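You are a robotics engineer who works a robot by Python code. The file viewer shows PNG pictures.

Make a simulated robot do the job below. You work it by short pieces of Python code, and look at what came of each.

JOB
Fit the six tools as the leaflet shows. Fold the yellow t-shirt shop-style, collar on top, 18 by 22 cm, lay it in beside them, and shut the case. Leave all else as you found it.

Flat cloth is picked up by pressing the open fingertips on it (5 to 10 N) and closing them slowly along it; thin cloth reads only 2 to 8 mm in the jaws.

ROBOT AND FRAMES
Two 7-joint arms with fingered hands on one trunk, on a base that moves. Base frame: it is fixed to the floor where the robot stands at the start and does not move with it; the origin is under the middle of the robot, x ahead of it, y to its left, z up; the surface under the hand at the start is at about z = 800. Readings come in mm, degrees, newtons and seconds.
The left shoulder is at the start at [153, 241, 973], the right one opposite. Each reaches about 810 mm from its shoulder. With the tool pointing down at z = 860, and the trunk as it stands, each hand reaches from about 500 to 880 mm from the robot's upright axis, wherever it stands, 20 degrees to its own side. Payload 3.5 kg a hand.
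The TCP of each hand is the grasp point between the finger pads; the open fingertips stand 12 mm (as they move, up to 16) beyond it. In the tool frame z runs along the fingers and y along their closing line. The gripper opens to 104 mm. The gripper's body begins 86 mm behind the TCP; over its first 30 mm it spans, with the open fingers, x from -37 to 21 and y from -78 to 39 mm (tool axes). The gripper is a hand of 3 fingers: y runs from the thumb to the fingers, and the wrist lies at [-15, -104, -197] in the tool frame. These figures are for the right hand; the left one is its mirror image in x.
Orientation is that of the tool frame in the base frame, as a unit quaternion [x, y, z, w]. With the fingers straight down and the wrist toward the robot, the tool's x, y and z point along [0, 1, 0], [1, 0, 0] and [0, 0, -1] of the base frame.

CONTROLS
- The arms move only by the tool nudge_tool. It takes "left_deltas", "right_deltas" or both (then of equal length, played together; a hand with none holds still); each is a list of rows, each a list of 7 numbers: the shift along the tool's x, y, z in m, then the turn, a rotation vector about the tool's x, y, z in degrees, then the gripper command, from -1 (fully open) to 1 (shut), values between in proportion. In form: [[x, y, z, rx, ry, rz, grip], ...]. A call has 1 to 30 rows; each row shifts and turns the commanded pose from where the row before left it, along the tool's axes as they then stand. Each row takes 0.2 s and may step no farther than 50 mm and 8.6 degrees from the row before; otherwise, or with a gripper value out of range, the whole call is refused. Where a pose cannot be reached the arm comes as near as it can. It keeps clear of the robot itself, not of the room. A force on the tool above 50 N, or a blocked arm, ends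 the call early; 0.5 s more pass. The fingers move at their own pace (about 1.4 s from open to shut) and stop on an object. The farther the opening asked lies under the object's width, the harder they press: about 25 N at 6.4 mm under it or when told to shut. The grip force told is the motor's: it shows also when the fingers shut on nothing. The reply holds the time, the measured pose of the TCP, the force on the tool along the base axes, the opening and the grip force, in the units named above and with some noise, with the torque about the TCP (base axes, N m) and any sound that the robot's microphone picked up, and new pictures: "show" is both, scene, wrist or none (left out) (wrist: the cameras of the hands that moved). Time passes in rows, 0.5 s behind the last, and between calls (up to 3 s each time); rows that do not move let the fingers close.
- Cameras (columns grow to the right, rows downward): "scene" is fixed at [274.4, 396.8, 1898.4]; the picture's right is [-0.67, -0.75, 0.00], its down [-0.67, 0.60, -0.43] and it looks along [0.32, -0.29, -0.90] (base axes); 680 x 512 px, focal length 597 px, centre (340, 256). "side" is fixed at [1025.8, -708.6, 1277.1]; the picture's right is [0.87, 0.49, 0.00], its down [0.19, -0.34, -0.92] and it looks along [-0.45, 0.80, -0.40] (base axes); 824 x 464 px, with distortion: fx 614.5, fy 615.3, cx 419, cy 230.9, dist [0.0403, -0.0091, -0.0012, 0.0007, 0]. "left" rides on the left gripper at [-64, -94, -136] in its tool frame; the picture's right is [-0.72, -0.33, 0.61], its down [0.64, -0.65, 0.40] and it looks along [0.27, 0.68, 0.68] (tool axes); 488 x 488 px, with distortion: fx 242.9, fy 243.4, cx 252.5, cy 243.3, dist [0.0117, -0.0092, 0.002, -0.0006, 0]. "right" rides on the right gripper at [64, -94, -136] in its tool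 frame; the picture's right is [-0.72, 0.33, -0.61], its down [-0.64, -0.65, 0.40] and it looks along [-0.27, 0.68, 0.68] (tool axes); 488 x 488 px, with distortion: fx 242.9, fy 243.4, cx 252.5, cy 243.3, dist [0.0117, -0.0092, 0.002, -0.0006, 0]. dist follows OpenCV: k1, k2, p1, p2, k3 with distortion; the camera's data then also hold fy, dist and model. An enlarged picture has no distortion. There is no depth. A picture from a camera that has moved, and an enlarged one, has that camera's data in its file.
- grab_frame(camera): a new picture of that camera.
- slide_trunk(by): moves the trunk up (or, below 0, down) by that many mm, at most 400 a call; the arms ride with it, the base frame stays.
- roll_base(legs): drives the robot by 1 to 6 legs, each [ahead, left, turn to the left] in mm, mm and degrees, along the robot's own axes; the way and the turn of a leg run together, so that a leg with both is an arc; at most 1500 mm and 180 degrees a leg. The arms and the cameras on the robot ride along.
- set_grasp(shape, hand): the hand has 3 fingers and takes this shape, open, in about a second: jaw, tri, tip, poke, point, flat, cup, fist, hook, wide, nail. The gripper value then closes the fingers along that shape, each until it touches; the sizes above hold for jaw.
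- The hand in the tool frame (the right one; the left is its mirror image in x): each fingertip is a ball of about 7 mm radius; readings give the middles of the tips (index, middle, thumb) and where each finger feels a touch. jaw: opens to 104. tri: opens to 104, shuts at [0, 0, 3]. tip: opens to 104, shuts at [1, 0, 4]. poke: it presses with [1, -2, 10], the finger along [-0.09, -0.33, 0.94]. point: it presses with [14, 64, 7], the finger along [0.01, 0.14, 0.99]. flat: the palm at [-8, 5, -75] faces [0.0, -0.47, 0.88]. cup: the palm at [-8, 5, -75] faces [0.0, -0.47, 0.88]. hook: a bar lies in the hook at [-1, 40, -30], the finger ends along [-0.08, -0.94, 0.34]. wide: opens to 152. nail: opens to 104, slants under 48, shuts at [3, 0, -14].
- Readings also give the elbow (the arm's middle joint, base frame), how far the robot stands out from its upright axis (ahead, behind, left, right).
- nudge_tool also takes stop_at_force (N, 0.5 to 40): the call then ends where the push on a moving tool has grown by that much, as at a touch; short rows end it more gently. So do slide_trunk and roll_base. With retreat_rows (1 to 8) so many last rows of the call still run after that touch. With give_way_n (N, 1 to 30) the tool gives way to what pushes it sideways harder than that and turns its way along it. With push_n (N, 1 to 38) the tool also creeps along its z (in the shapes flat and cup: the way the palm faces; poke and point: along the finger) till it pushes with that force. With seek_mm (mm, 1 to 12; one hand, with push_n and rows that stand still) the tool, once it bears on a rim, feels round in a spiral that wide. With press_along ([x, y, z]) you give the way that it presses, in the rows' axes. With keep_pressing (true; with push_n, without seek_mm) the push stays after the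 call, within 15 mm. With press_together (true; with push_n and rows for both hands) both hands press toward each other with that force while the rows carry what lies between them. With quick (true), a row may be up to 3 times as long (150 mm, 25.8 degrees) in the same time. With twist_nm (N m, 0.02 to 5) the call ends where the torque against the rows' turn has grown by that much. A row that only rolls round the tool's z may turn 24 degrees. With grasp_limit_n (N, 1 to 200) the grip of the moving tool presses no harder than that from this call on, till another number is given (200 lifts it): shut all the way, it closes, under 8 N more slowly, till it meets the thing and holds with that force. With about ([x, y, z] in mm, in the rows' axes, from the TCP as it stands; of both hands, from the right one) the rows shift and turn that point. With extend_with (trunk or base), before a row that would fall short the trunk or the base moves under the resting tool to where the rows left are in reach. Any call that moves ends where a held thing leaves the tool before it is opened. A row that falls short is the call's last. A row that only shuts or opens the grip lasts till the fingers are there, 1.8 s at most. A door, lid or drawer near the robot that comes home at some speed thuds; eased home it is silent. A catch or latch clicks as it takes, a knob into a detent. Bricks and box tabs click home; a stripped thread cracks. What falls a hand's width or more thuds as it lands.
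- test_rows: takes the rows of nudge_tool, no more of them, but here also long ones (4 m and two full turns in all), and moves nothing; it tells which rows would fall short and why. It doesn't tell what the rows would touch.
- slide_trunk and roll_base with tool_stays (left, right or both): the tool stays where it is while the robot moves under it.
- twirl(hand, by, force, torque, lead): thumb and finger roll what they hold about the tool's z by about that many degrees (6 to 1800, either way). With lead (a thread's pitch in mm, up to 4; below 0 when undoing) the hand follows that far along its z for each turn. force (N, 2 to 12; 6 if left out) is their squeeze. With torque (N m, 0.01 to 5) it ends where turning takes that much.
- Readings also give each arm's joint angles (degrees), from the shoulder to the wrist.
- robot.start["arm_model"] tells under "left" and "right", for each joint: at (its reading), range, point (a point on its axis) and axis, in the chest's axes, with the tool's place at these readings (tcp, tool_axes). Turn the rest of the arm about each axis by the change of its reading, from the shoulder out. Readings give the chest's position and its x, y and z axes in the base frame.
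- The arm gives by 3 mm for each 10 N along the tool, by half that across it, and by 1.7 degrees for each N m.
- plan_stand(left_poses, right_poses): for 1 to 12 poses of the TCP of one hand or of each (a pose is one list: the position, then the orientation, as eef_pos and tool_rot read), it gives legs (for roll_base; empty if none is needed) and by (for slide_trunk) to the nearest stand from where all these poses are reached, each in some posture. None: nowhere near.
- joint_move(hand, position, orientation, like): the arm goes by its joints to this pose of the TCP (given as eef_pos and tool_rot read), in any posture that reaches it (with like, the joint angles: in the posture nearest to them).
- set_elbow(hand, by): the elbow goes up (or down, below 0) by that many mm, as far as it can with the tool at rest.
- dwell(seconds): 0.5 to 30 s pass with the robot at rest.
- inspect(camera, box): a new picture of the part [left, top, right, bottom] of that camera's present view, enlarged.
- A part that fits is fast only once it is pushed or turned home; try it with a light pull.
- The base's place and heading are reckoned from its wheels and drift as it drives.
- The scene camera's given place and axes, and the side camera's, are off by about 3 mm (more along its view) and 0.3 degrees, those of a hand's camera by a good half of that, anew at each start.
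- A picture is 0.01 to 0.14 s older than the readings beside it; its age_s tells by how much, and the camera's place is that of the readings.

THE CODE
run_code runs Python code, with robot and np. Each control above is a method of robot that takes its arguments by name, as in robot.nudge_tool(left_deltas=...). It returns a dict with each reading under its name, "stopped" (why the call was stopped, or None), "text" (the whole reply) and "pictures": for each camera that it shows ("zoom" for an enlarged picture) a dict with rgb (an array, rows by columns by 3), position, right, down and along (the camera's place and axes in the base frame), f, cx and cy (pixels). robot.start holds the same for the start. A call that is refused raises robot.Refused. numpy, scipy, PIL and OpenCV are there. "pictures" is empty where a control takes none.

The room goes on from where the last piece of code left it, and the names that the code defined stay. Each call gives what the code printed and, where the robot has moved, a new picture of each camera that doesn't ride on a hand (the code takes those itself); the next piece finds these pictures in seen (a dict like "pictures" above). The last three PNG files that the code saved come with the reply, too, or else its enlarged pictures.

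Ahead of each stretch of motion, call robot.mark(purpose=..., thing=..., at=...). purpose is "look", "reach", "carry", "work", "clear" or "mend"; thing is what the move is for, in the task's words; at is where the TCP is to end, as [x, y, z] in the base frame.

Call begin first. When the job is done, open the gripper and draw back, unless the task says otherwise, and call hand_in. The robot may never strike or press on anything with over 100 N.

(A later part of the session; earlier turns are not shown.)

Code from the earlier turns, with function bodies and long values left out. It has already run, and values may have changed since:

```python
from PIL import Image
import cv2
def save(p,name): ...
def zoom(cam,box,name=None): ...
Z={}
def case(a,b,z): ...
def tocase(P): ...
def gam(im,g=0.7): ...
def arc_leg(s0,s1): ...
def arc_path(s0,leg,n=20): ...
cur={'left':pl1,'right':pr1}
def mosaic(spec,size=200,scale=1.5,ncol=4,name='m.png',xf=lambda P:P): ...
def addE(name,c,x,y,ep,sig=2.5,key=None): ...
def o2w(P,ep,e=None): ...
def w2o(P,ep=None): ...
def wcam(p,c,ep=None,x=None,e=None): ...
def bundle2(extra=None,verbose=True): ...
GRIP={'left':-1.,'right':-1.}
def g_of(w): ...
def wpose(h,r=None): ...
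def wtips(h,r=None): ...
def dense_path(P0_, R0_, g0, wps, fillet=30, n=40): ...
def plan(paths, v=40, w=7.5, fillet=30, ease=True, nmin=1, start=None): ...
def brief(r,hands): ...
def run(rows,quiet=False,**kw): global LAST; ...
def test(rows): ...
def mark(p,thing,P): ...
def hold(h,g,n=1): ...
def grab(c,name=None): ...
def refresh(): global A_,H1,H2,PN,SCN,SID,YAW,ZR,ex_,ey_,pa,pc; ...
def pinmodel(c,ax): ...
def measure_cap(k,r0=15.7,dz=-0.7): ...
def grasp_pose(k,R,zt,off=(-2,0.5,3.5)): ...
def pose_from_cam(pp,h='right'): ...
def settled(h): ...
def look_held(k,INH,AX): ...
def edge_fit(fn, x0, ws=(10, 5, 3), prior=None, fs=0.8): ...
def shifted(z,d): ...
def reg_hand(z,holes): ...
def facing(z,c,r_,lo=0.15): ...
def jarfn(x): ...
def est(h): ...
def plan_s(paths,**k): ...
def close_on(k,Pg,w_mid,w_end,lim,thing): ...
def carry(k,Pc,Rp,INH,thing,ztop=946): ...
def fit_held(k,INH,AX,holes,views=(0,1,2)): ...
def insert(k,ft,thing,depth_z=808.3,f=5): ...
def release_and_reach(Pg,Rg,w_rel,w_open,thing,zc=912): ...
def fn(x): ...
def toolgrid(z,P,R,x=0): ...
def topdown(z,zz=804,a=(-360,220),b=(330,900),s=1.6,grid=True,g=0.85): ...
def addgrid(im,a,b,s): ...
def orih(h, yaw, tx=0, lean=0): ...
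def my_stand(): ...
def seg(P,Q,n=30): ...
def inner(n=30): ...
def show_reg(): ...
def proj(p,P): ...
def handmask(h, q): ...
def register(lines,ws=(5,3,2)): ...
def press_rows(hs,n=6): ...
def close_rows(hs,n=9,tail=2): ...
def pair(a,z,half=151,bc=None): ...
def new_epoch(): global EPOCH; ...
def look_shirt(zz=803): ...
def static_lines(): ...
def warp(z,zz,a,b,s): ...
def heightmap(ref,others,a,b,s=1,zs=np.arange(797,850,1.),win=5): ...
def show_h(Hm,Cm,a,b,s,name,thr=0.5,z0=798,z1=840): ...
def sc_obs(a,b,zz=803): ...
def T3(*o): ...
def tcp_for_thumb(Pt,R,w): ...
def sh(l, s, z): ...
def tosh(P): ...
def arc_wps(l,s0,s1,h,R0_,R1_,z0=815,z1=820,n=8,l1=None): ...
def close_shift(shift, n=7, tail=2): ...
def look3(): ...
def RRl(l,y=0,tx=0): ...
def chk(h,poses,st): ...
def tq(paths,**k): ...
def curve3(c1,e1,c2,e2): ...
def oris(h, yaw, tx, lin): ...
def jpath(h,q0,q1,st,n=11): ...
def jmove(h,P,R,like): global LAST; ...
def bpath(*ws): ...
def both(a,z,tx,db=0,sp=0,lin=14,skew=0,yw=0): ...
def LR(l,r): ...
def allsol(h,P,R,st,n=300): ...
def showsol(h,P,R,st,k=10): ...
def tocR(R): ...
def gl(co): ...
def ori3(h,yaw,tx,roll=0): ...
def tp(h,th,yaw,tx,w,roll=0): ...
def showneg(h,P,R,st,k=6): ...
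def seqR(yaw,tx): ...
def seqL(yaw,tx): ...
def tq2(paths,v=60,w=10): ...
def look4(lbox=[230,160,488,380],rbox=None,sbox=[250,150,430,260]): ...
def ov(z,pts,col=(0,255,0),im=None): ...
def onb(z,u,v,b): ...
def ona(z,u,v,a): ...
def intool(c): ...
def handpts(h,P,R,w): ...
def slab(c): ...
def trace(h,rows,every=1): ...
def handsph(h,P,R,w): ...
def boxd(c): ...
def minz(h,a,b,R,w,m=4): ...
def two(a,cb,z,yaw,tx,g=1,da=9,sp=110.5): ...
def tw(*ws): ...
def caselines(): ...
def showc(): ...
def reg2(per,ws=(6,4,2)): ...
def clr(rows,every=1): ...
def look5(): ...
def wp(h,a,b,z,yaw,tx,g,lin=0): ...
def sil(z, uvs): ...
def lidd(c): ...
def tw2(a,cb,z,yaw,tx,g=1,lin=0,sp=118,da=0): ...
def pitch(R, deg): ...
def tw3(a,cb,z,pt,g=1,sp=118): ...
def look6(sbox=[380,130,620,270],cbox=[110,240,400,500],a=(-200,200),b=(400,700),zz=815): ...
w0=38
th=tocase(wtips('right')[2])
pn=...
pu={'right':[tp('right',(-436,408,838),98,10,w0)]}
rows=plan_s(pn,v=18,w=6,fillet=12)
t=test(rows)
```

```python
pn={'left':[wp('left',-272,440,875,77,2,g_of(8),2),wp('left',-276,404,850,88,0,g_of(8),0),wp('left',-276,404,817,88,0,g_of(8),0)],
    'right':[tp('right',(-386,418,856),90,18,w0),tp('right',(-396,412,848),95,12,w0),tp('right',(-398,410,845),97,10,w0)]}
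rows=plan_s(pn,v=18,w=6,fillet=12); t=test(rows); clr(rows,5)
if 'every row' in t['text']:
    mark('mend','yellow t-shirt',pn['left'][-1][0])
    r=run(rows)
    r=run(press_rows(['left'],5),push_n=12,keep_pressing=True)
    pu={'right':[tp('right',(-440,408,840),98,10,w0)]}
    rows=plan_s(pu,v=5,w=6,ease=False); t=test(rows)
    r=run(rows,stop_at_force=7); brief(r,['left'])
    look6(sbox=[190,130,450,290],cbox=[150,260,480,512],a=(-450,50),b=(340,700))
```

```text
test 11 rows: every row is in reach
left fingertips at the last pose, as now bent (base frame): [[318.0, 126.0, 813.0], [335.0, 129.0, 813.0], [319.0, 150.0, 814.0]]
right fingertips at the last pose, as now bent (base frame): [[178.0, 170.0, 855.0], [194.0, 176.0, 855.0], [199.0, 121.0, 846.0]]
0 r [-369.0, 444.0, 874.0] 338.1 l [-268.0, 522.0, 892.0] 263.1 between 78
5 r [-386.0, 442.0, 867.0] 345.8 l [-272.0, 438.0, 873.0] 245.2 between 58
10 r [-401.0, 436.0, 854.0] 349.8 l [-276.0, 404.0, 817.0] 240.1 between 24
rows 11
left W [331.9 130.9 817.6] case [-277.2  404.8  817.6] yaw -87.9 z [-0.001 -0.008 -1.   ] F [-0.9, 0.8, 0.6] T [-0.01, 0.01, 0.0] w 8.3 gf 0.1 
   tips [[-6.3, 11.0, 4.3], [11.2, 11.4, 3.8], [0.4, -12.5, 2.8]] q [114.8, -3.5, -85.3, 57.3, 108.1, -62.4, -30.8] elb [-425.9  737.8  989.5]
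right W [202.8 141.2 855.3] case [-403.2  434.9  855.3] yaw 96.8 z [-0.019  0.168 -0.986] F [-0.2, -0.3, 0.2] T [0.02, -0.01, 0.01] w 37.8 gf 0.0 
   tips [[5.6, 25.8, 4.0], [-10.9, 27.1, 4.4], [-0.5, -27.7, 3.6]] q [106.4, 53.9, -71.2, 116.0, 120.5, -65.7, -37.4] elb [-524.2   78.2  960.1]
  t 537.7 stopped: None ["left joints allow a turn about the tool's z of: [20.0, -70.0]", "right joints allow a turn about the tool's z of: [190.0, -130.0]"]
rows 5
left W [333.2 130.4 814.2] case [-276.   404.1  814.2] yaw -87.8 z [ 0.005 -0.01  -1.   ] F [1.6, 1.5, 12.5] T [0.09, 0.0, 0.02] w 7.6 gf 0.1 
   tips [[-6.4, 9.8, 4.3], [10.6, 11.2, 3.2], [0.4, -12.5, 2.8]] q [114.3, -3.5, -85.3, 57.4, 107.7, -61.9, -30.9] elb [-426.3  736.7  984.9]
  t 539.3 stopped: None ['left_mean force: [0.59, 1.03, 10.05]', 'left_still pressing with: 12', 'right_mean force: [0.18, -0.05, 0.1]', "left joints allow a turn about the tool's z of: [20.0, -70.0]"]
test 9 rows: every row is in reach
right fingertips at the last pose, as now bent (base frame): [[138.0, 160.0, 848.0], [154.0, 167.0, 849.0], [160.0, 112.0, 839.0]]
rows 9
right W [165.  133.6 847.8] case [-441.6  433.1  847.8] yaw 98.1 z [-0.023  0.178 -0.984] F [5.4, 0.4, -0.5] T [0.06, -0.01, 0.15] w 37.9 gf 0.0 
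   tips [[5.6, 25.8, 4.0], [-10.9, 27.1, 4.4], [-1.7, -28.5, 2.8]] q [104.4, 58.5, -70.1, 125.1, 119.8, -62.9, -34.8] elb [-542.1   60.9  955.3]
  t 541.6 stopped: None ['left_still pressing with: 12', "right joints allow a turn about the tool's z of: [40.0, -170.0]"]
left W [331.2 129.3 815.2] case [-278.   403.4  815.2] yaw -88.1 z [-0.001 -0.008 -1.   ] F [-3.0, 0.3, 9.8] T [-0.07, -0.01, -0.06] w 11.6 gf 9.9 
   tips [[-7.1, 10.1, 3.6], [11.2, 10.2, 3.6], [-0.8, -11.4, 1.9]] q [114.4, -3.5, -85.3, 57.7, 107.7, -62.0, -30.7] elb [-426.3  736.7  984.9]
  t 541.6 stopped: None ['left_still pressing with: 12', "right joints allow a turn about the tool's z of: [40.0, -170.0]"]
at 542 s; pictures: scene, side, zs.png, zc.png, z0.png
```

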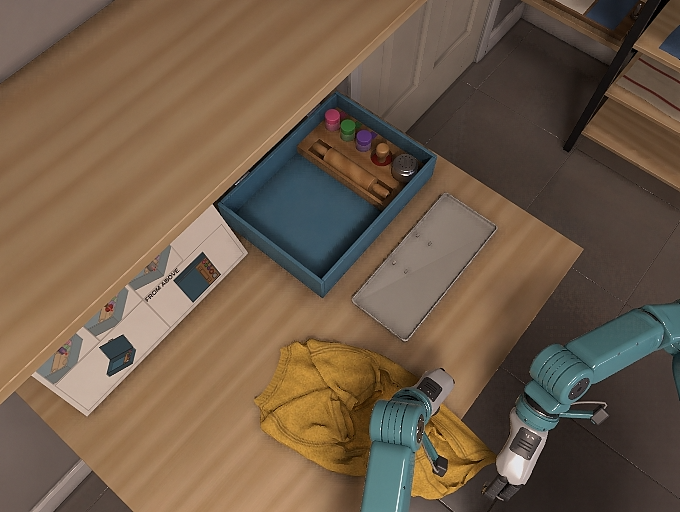

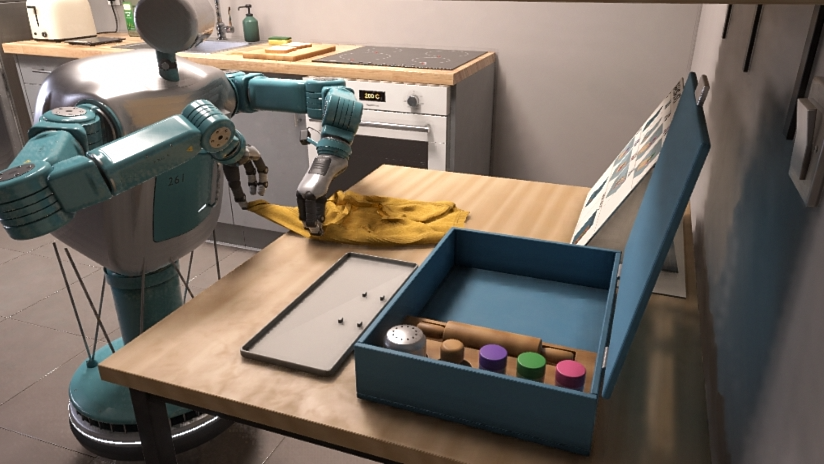

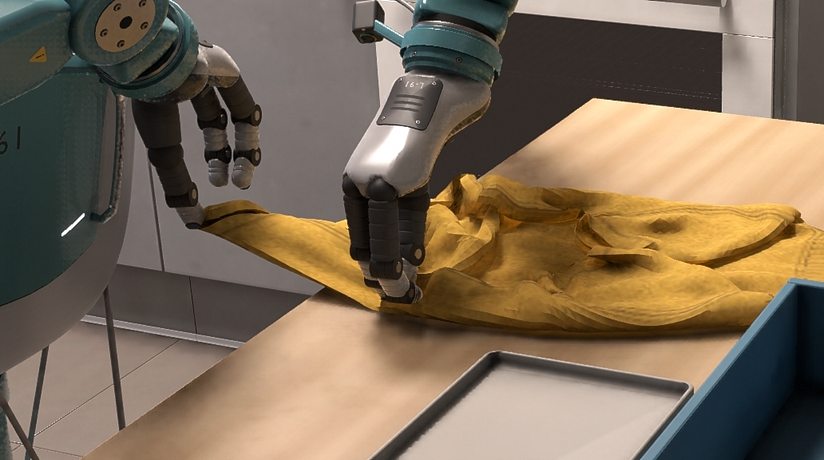

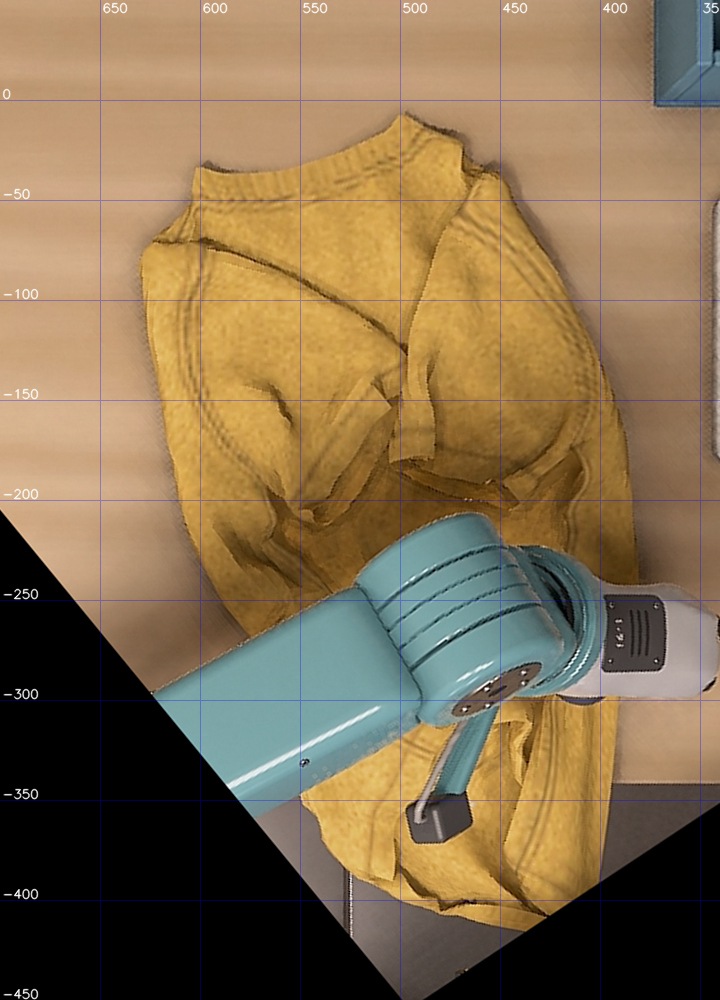

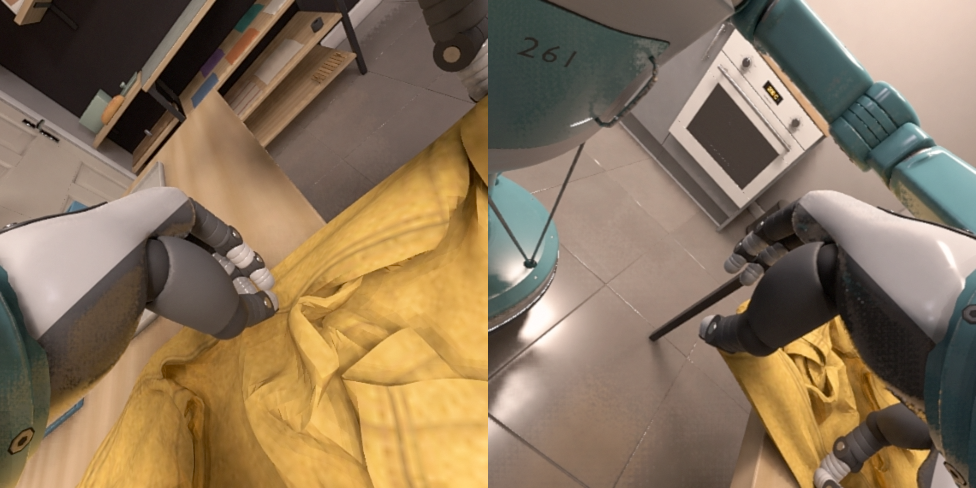

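```python
import inspect as _ins
grab('left');grab('right')
wl=wcam(cur['left'],'left'); wr=wcam(cur['right'],'right')
th=wtips('right')[2]; print(tocase(th))
pl=proj(wl,th); pr=proj(wr,th); print(pl,pr)
def box_at(p,r,W=488,H=488):
    p=np.ravel(p); x0=int(np.clip(p[0]-r,0,W-2*r)); y0=int(np.clip(p[1]-r,0,H-2*r)); return [x0,y0,x0+2*r,y0+2*r]
zr=zoom('right',box_at(pr,60)); zl=zoom('left',box_at(pl,60))
Image.fromarray(np.hstack([gam(cur['left']['rgb'],0.8),gam(cur['right']['rgb'],0.8)])).save('z0.png')
Image.fromarray(gam(zr['rgb'],0.8)).save('z1.png'); Image.fromarray(gam(zl['rgb'],0.8)).save('z2.png')
```

```text
[-436.1  406.1  839.9]
[[491.97400704  81.26954907]] [[228.21059818 330.72354445]]
at 542 s; pictures: z0.png, z1.png, z2.png
```

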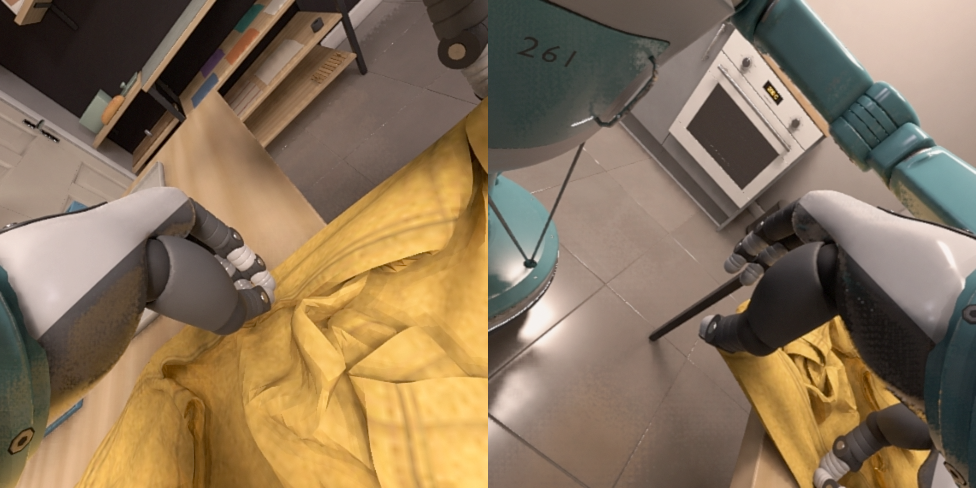

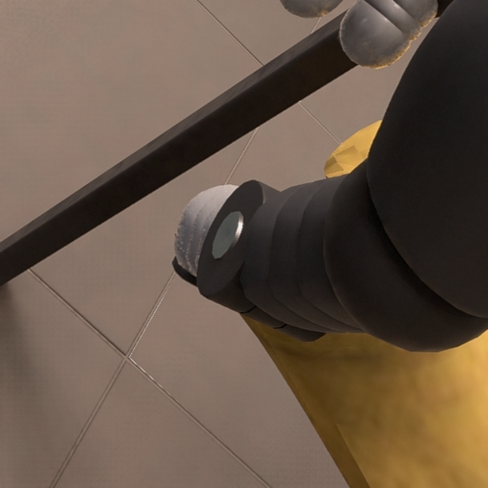

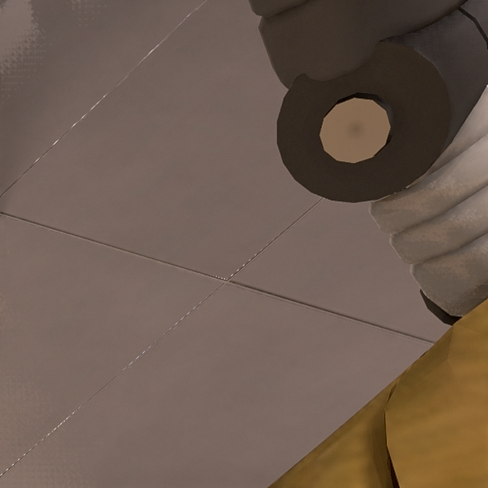

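```python
P,R=est('right'); thw=P+R@np.array([-1.7,-28.5,2.8]); print(tocase(thw))
pin=wtips('left').mean(0); print('pin',tocase(pin)); d=pin-thw; print(np.linalg.norm(d), (R.T@d/np.linalg.norm(d)).round(2))
def aboutthumb(yaw,tx,th,roll=0,w=38):
    Rr=ori3('right',yaw,tx,roll); return (th-Rr@np.array([-1.7,-(9.5+w/2),2.8]),Rr,g_of(w))
for yaw,tx in [(130,10),(150,10),(165,10),(150,30),(130,40)]:
    path=[aboutthumb(98+(yaw-98)*s,10+(tx-10)*s,thw) for s in (1/3,2/3,1)]
    rows=plan_s({'right':path},v=60,w=25,fillet=3,ease=False)
    n=len(rows['right_deltas'])
    t=robot.test_rows(**rows); print(yaw,tx,n,t['text'][:300], (path[-1][1].T@d/np.linalg.norm(d)).round(2))
    rr=dict(rows); rr['left_deltas']=[[0,0,0,0,0,0,GRIP['left']]]*n
    clr(rr,every=50)
Z['s']=wcam(zoom('side',[330,110,530,260],'zs.png'),'side')
print(proj(wcam(grab('side'),'side'),thw), proj(wcam(grab('scene'),'scene'),thw))
save(cur['side'],'z0.png'); save(cur['scene'],'z1.png')
```

```text
[-436.8  405.6  840.1]
pin [-276.8  400.4  812.1]
162.5234324846228 [-0.97 -0.2   0.14]
130 10 2 every row is in reach
right fingertips at the last pose, as now bent (base frame): [[115.0, 140.0, 848.0], [126.0, 154.0, 848.0], [159.0, 111.0, 840.0]] [-0.73 -0.68  0.06]
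0 r [-450.0, 430.0, 848.0] 363.6 l [-278.0, 402.0, 814.0] 241.9 between 63
1 r [-456.0, 426.0, 848.0] 341.8 l [-278.0, 402.0, 814.0] 241.9 between 71
150 10 3 every row is in reach
right fingertips at the last pose, as now bent (base frame): [[108.0, 123.0, 849.0], [113.0, 139.0, 849.0], [160.0, 111.0, 840.0]] [-0.46 -0.89  0.02]
0 r [-450.0, 430.0, 848.0] 361.6 l [-278.0, 402.0, 814.0] 241.9 between 64
2 r [-462.0, 418.0, 848.0] 322.6 l [-278.0, 402.0, 814.0] 241.9 between 54
165 10 3 every row is in reach
right fingertips at the last pose, as now bent (base frame): [[107.0, 109.0, 849.0], [108.0, 126.0, 849.0], [160.0, 110.0, 840.0]] [-0.22 -0.97  0.  ]
0 r [-452.0, 428.0, 848.0] 354.3 l [-278.0, 402.0, 814.0] 241.9 between 68
2 r [-464.0, 411.0, 848.0] 316.3 l [-278.0, 402.0, 814.0] 241.9 between 33
150 30 3 every row is in reach
right fingertips at the last pose, as now bent (base frame): [[114.0, 121.0, 866.0], [119.0, 137.0, 867.0], [160.0, 110.0, 841.0]] [-0.46 -0.84 -0.29]
0 r [-450.0, 429.0, 851.0] 348.2 l [-278.0, 402.0, 814.0] 241.9 between 65
2 r [-458.0, 416.0, 857.0] 259.4 l [-278.0, 402.0, 814.0] 241.9 between 18
130 40 2 every row is in reach
right fingertips at the last pose, as now bent (base frame): [[124.0, 133.0, 874.0], [135.0, 147.0, 875.0], [160.0, 111.0, 841.0]] [-0.73 -0.61 -0.29]
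0 r [-448.0, 427.0, 855.0] 334.4 l [-278.0, 402.0, 814.0] 241.9 between 68
1 r [-451.0, 420.0, 861.0] 269.9 l [-278.0, 402.0, 814.0] 241.9 between 34
[[244.58270754 204.94242927]] [[506.3410488  459.21712722]]
at 542 s; pictures: scene, side, zs.png, z0.png, z1.png
```

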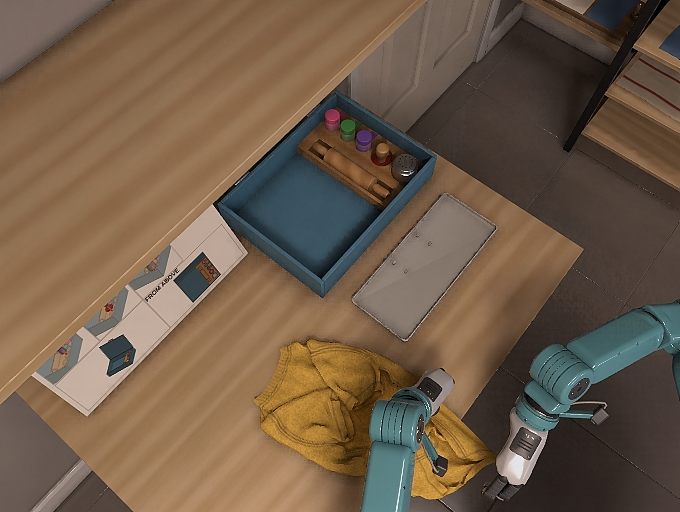

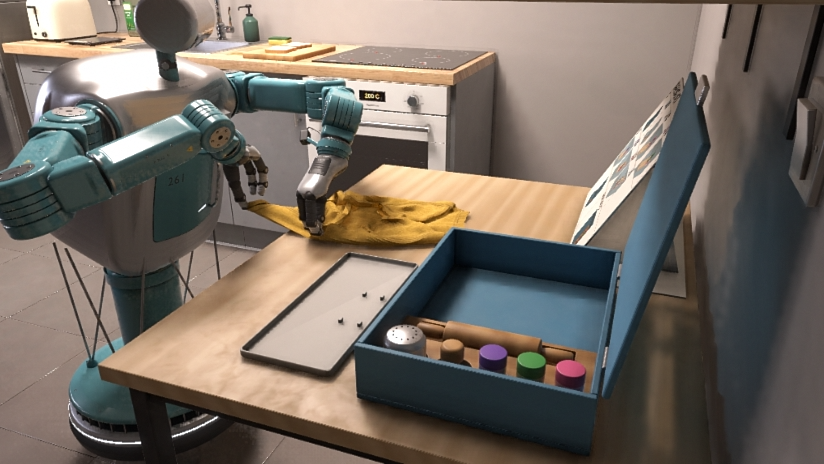

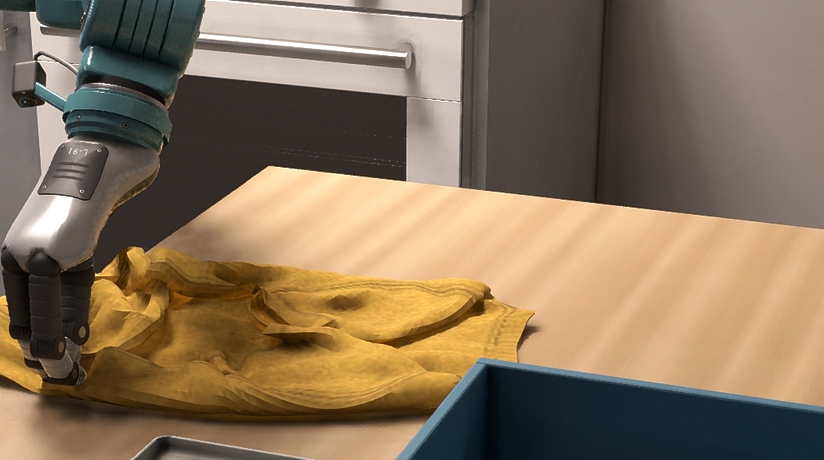

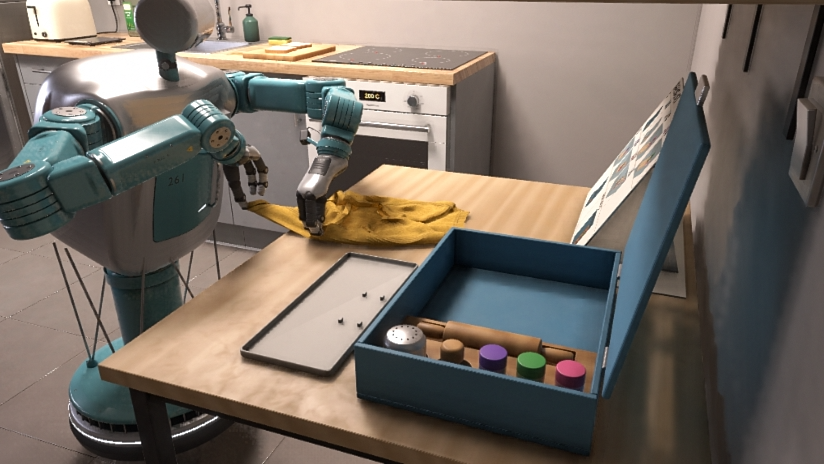

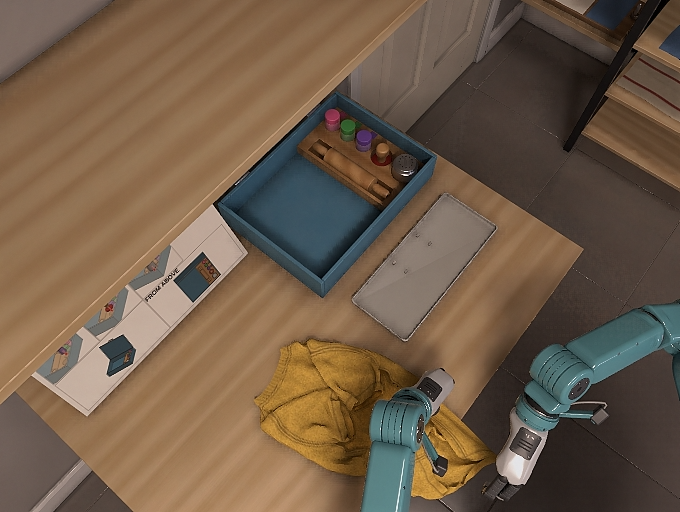

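```python
z=zoom('side',[205,180,295,230]); Image.fromarray(gam(z['rgb'],0.7)).save('zs.png')
z=zoom('scene',[460,425,550,505]); Image.fromarray(gam(z['rgb'],0.7)).save('z0.png')
z=zoom('left',[428,50,488,110]); Image.fromarray(gam(z['rgb'],0.7)).save('z1.png')
```

```text
at 542 s; pictures: zs.png, z0.png, z1.png
```

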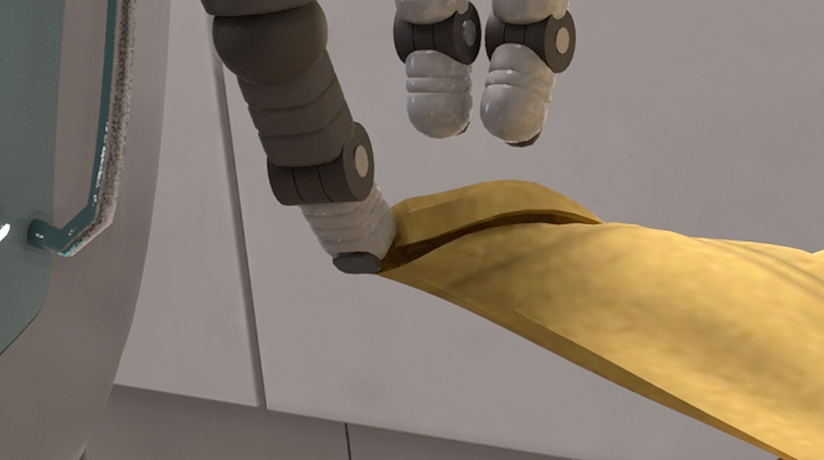

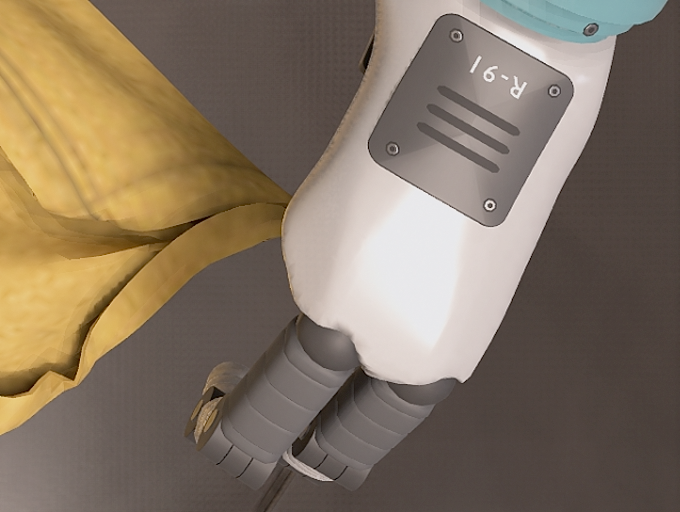

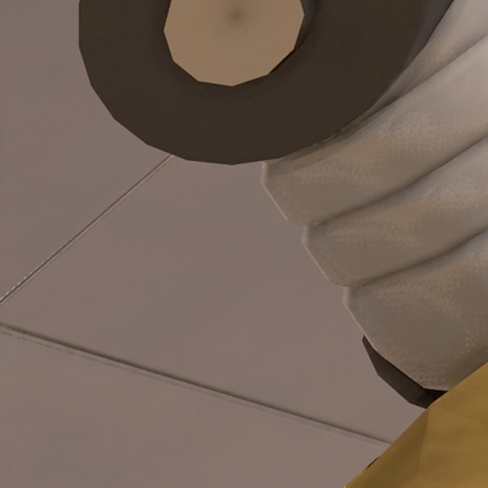

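```python
path=[aboutthumb(98+(158-98)*s,10,thw+s*(case(-8,0,0)-case(0,0,0))) for s in (1/3,2/3,1)]
rows=plan_s({'right':path},v=20,w=7,fillet=3,ease=False)
t=test(rows)
rr=dict(rows); rr['left_deltas']=[[0,0,0,0,0,0,GRIP['left']]]*len(rows['right_deltas']); clr(rr,every=3)
if 'every row' in t['text']:
    mark('mend','hem caught on the right thumb nail',path[-1][0])
    r=run(press_rows(['left'],4),push_n=24,keep_pressing=True)
    r=run(rows,stop_at_force=14)
    brief(r,['left'])
    z=zoom('side',[205,170,295,230]); Image.fromarray(gam(z['rgb'],0.7)).save('zs.png')
    grab('left');grab('right'); Image.fromarray(np.hstack([gam(cur['left']['rgb'],0.8),gam(cur['right']['rgb'],0.8)])).save('z0.png')
```

```text
test 9 rows: every row is in reach
right fingertips at the last pose, as now bent (base frame): [[99.0, 114.0, 849.0], [102.0, 131.0, 849.0], [152.0, 109.0, 840.0]]
0 r [-446.0, 432.0, 848.0] 379.5 l [-278.0, 402.0, 814.0] 241.9 between 59
3 r [-457.0, 427.0, 848.0] 351.6 l [-278.0, 402.0, 814.0] 241.9 between 73
6 r [-466.0, 420.0, 848.0] 332.1 l [-278.0, 402.0, 814.0] 241.9 between 61
8 r [-471.0, 414.0, 848.0] 325.4 l [-278.0, 402.0, 814.0] 241.9 between 47
rows 4
left W [331.  128.1 812.9] case [-278.4  402.2  812.9] yaw -88.1 z [ 0.001 -0.008 -1.   ] F [-5.2, -0.5, 25.8] T [0.07, 0.07, -0.04] w 4.4 gf 0.3 
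   tips [[-5.6, 2.9, 2.5], [11.3, 5.1, 2.5], [0.8, -5.2, 1.8]] q [113.9, -3.7, -85.2, 57.6, 107.4, -61.7, -30.8] elb [-427.   739.   984.5]
  t 543.5 stopped: None ['left_mean force: [-4.76, -1.12, 20.83]', 'left_still pressing with: 24', 'right_mean force: [5.79, 0.74, -1.3]', "left joints allow a turn about the tool's z of: [20.0, -90.0]"]
rows 9
right W [137.9 110.5 848.3] case [-471.9  414.4  848.3] yaw 157.9 z [-0.159  0.06  -0.985] F [-0.4, -0.2, -0.8] T [0.01, 0.0, -0.03] w 38.7 gf 0.1 
   tips [[5.6, 25.8, 4.0], [-10.9, 27.1, 4.4], [1.8, -26.9, 3.3]] q [104.7, 37.7, -70.7, 106.1, 136.6, -101.4, -78.5] elb [-470.3  140.2  948.2]
  t 546.6 stopped: None ['left_still pressing with: 24', "right joints allow a turn about the tool's z of: [110.0, -100.0]"]
left W [331.1 128.1 812.9] case [-278.3  402.2  812.9] yaw -88.0 z [ 0.005 -0.012 -1.   ] F [-4.4, 0.2, 24.4] T [0.04, 0.0, 0.02] w 4.3 gf 0.2 
   tips [[-5.6, 2.9, 2.5], [11.3, 5.1, 2.5], [0.8, -5.2, 1.8]] q [114.0, -3.7, -85.2, 57.5, 107.3, -61.7, -30.8] elb [-427.   739.   984.5]
  t 546.6 stopped: None ['left_still pressing with: 24', "right joints allow a turn about the tool's z of: [110.0, -100.0]"]
at 547 s; pictures: scene, side, zs.png, z0.png
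```

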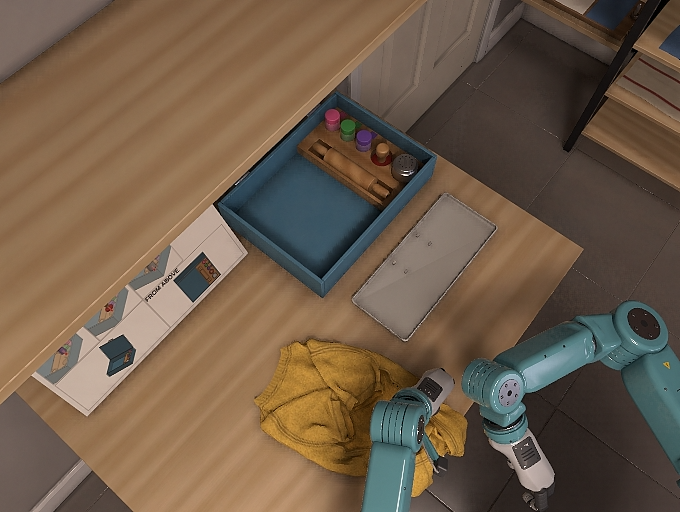

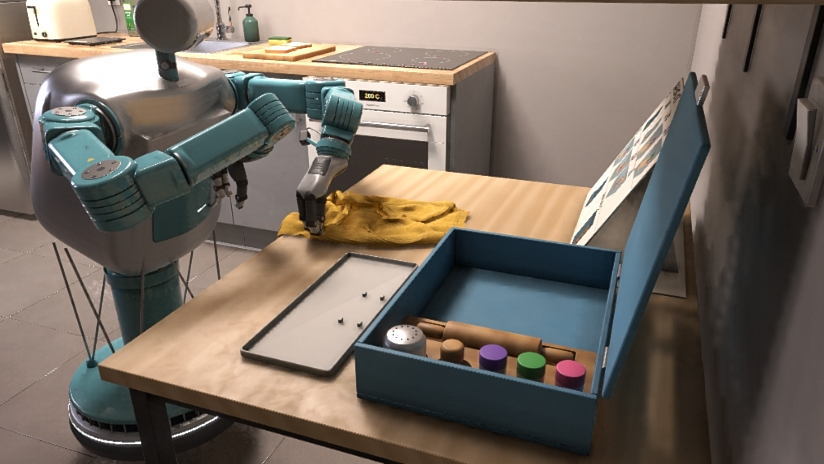

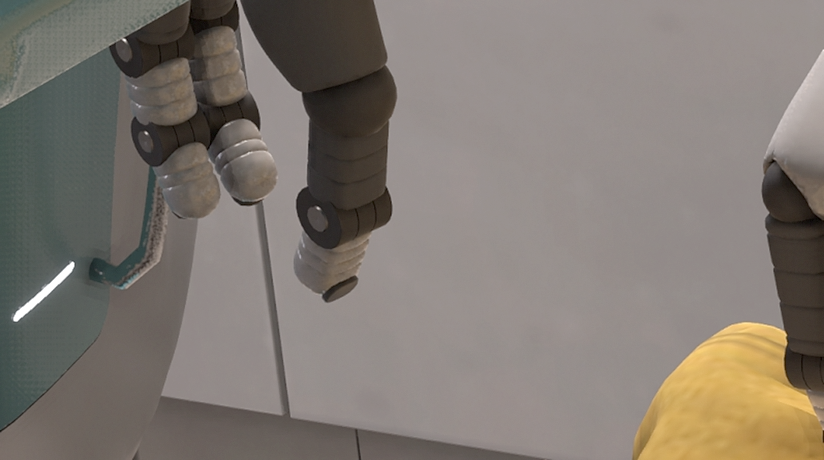

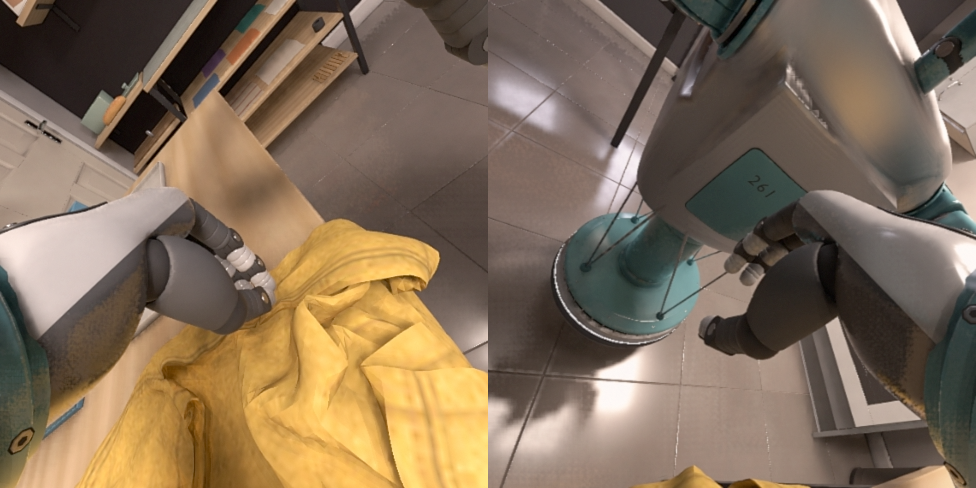

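```python
g=g_of(30)
rowsL=plan_s({'left':[wp('left',-278,403,838,88,0,g_of(16))]},v=9,w=7,fillet=3,ease=False)
mark('clear','yellow t-shirt',case(-278,403,838))
r=run(rowsL,stop_at_force=6) if False else run(rowsL)
z=zoom('side',[265,180,375,242]); Image.fromarray(gam(z['rgb'],0.7)).save('zs.png')
pl={'left':[wp('left',-280,420,900,85,3,g_of(30)),wp('left',-290,580,950,65,8,g_of(40)),wp('left',-290,730,950,48,10,g_of(40))],
    'right':[wp('right',-470,390,890,128,10,g_of(40)),wp('right',-400,335,940,85,10,g_of(40)),wp('right',-290,320,950,48,10,g_of(40))]}
rows=plan_s(pl,v=40,w=7.5); t=test(rows); clr(rows,every=3)
```

```text
rows 3
left W [333.6 133.1 825. ] case [-275.1  406.7  825. ] yaw -88.0 z [ 0.005  0.01  -1.   ] F [0.1, -0.3, 0.4] T [0.01, 0.0, 0.0] w 17.8 gf 0.2 
   tips [[-6.4, 15.7, 4.3], [11.2, 16.3, 4.6], [-0.3, -17.2, 3.0]] q [115.4, -4.1, -84.2, 56.3, 107.3, -64.3, -30.7] elb [-426.5  732.8  991. ]
  t 547.8 stopped: None ["left joints allow a turn about the tool's z of: [20.0, -50.0]"]
test 16 rows: every row is in reach
left fingertips at the last pose, as now bent (base frame): [[262.0, 441.0, 947.0], [272.0, 455.0, 947.0], [241.0, 466.0, 942.0]]
right fingertips at the last pose, as now bent (base frame): [[330.0, 79.0, 950.0], [345.0, 71.0, 950.0], [307.0, 32.0, 942.0]]
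0 r [-471.0, 411.0, 854.0] 330.5 l [-276.0, 408.0, 835.0] 243.8 between 55
3 r [-468.0, 393.0, 884.0] 365.6 l [-280.0, 421.0, 889.0] 258.2 between 79
6 r [-439.0, 366.0, 912.0] 389.0 l [-284.0, 491.0, 922.0] 277.5 between 130
9 r [-401.0, 339.0, 936.0] 384.0 l [-289.0, 575.0, 947.0] 321.2 between 167
12 r [-338.0, 326.0, 946.0] 315.6 l [-290.0, 665.0, 950.0] 378.4 between 245
15 r [-290.0, 320.0, 950.0] 266.2 l [-290.0, 730.0, 950.0] 427.2 between 319
at 548 s; pictures: scene, side, zs.png
```

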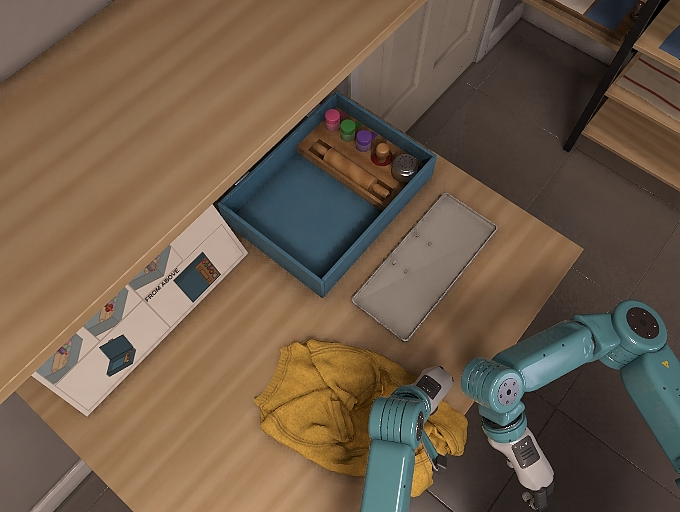

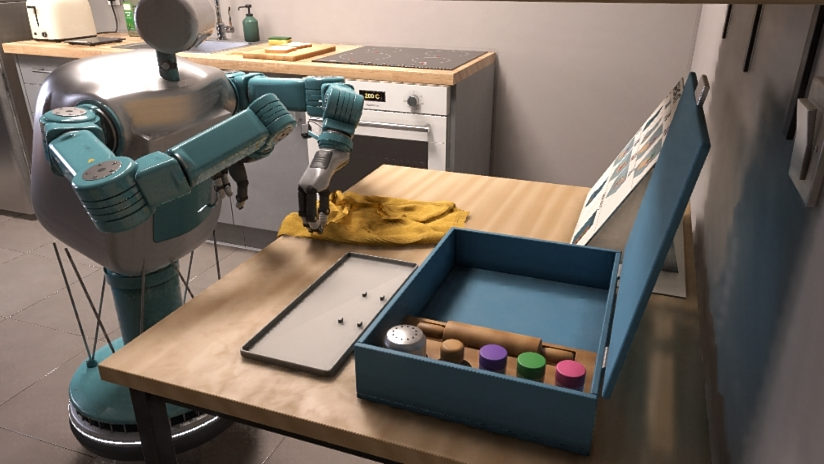

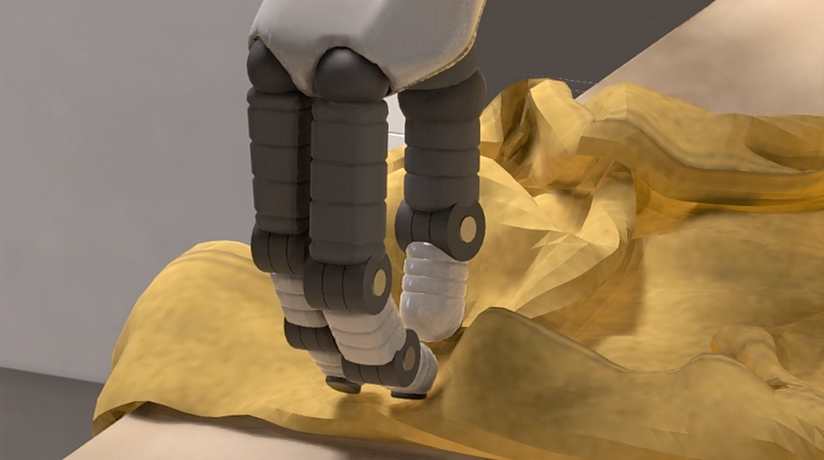

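```python
mark('reach','yellow t-shirt',case(-290,320,950))
r=run(rows)
look6(sbox=[255,160,495,295],cbox=[220,290,510,512],a=(-420,60),b=(330,730),zz=812)
```

```text
rows 16
left W [270.1 451.5 948.5] case [-288.9  731.1  948.5] yaw -47.9 z [ 0.114 -0.129 -0.985] F [-0.4, -0.9, 0.0] T [0.02, -0.01, 0.0] w 39.1 gf 0.1 
   tips [[-5.5, 27.5, 3.3], [10.9, 27.3, 4.4], [-0.2, -27.0, 2.9]] q [126.1, 58.6, -78.9, 107.2, 101.7, -62.9, 4.1] elb [-551.  1026.5 1025.3]
right W [331.2  46.3 949.9] case [-290.8  321.3  949.9] yaw 48.3 z [ 0.116  0.13  -0.985] F [-0.3, 0.5, -1.0] T [0.04, -0.01, 0.01] w 39.8 gf 0.0 
   tips [[5.5, 26.8, 3.9], [-10.9, 27.1, 4.4], [0.7, -28.2, 2.7]] q [119.7, 63.0, -70.3, 105.6, 103.5, -67.6, -2.5] elb [-569.    47.2 1005.9]
  t 552.4 stopped: None ["left joints allow a turn about the tool's z of: [140.0, -190.0]", "right joints allow a turn about the tool's z of: [200.0, -140.0]"]
at 552 s; pictures: scene, side, zs.png, zc.png, z0.png
```

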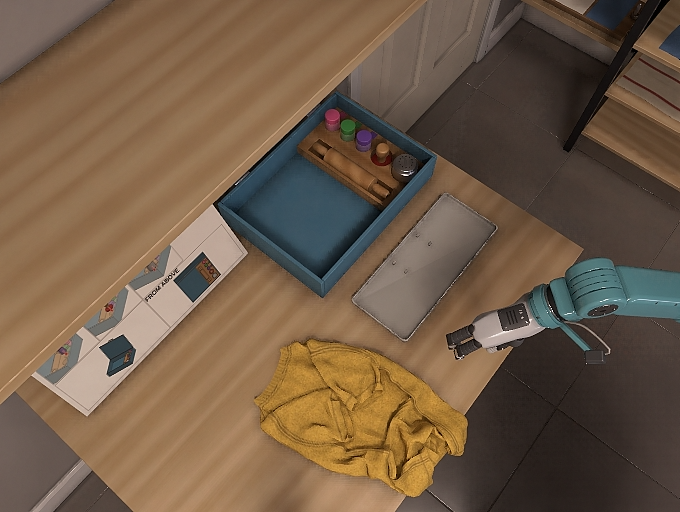

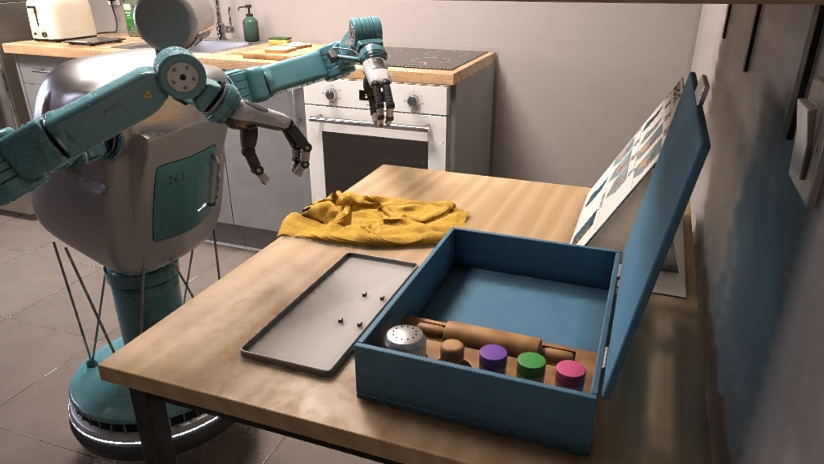

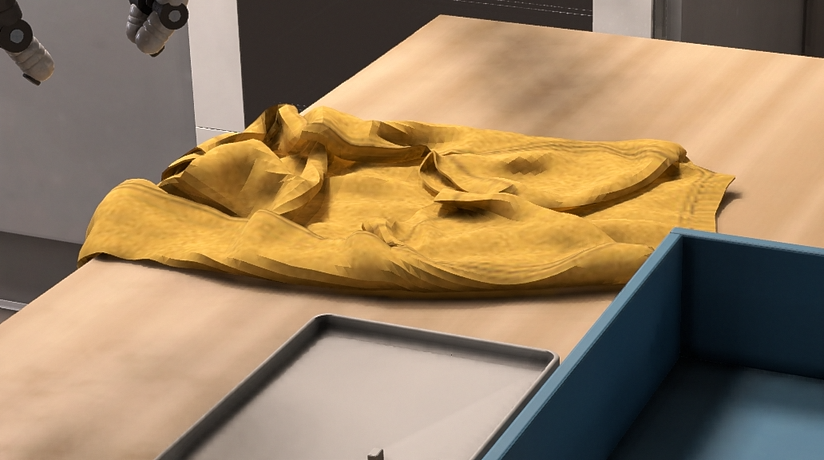

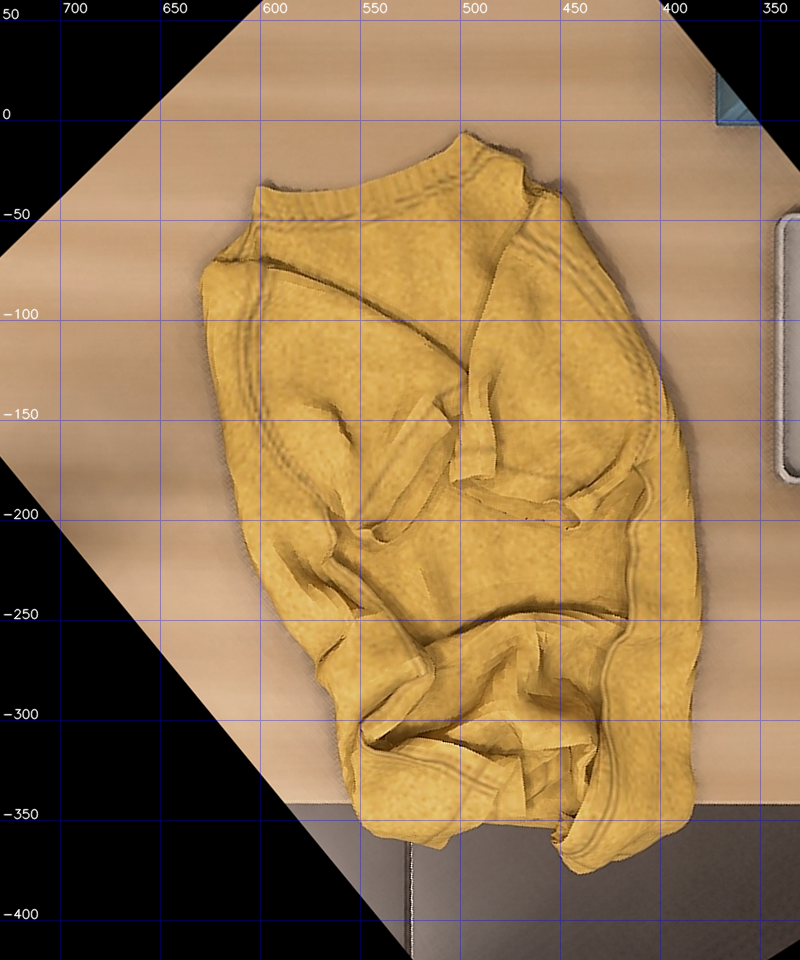

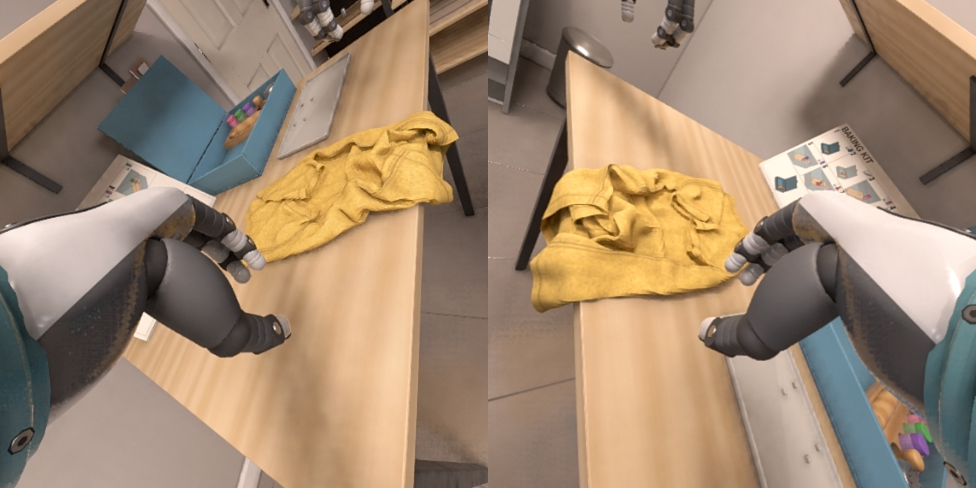

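```python
zl=zoom('left',[310,80,480,250]); zr=zoom('right',[30,150,200,320])
Image.fromarray(np.hstack([cv2.resize(gam(zl['rgb'],0.9),(800,800),interpolation=cv2.INTER_CUBIC),cv2.resize(gam(zr['rgb'],0.9),(800,800),interpolation=cv2.INTER_CUBIC)])).save('z0.png')
zs=zoom('side',[270,175,390,243],'zs.png')
zc=wcam(zoom('scene',[340,380,490,505]),'scene'); Image.fromarray(topdown(zc,818,a=(-390,-190),b=(370,630),s=4)).save('zc.png')
Z['l2']=wcam(zl,'left'); Z['r2']=wcam(zr,'right'); Z['s2']=wcam(zs,'side'); Z['sc2']=zc
```

```text
at 552 s; pictures: z0.png, zs.png, zc.png
```

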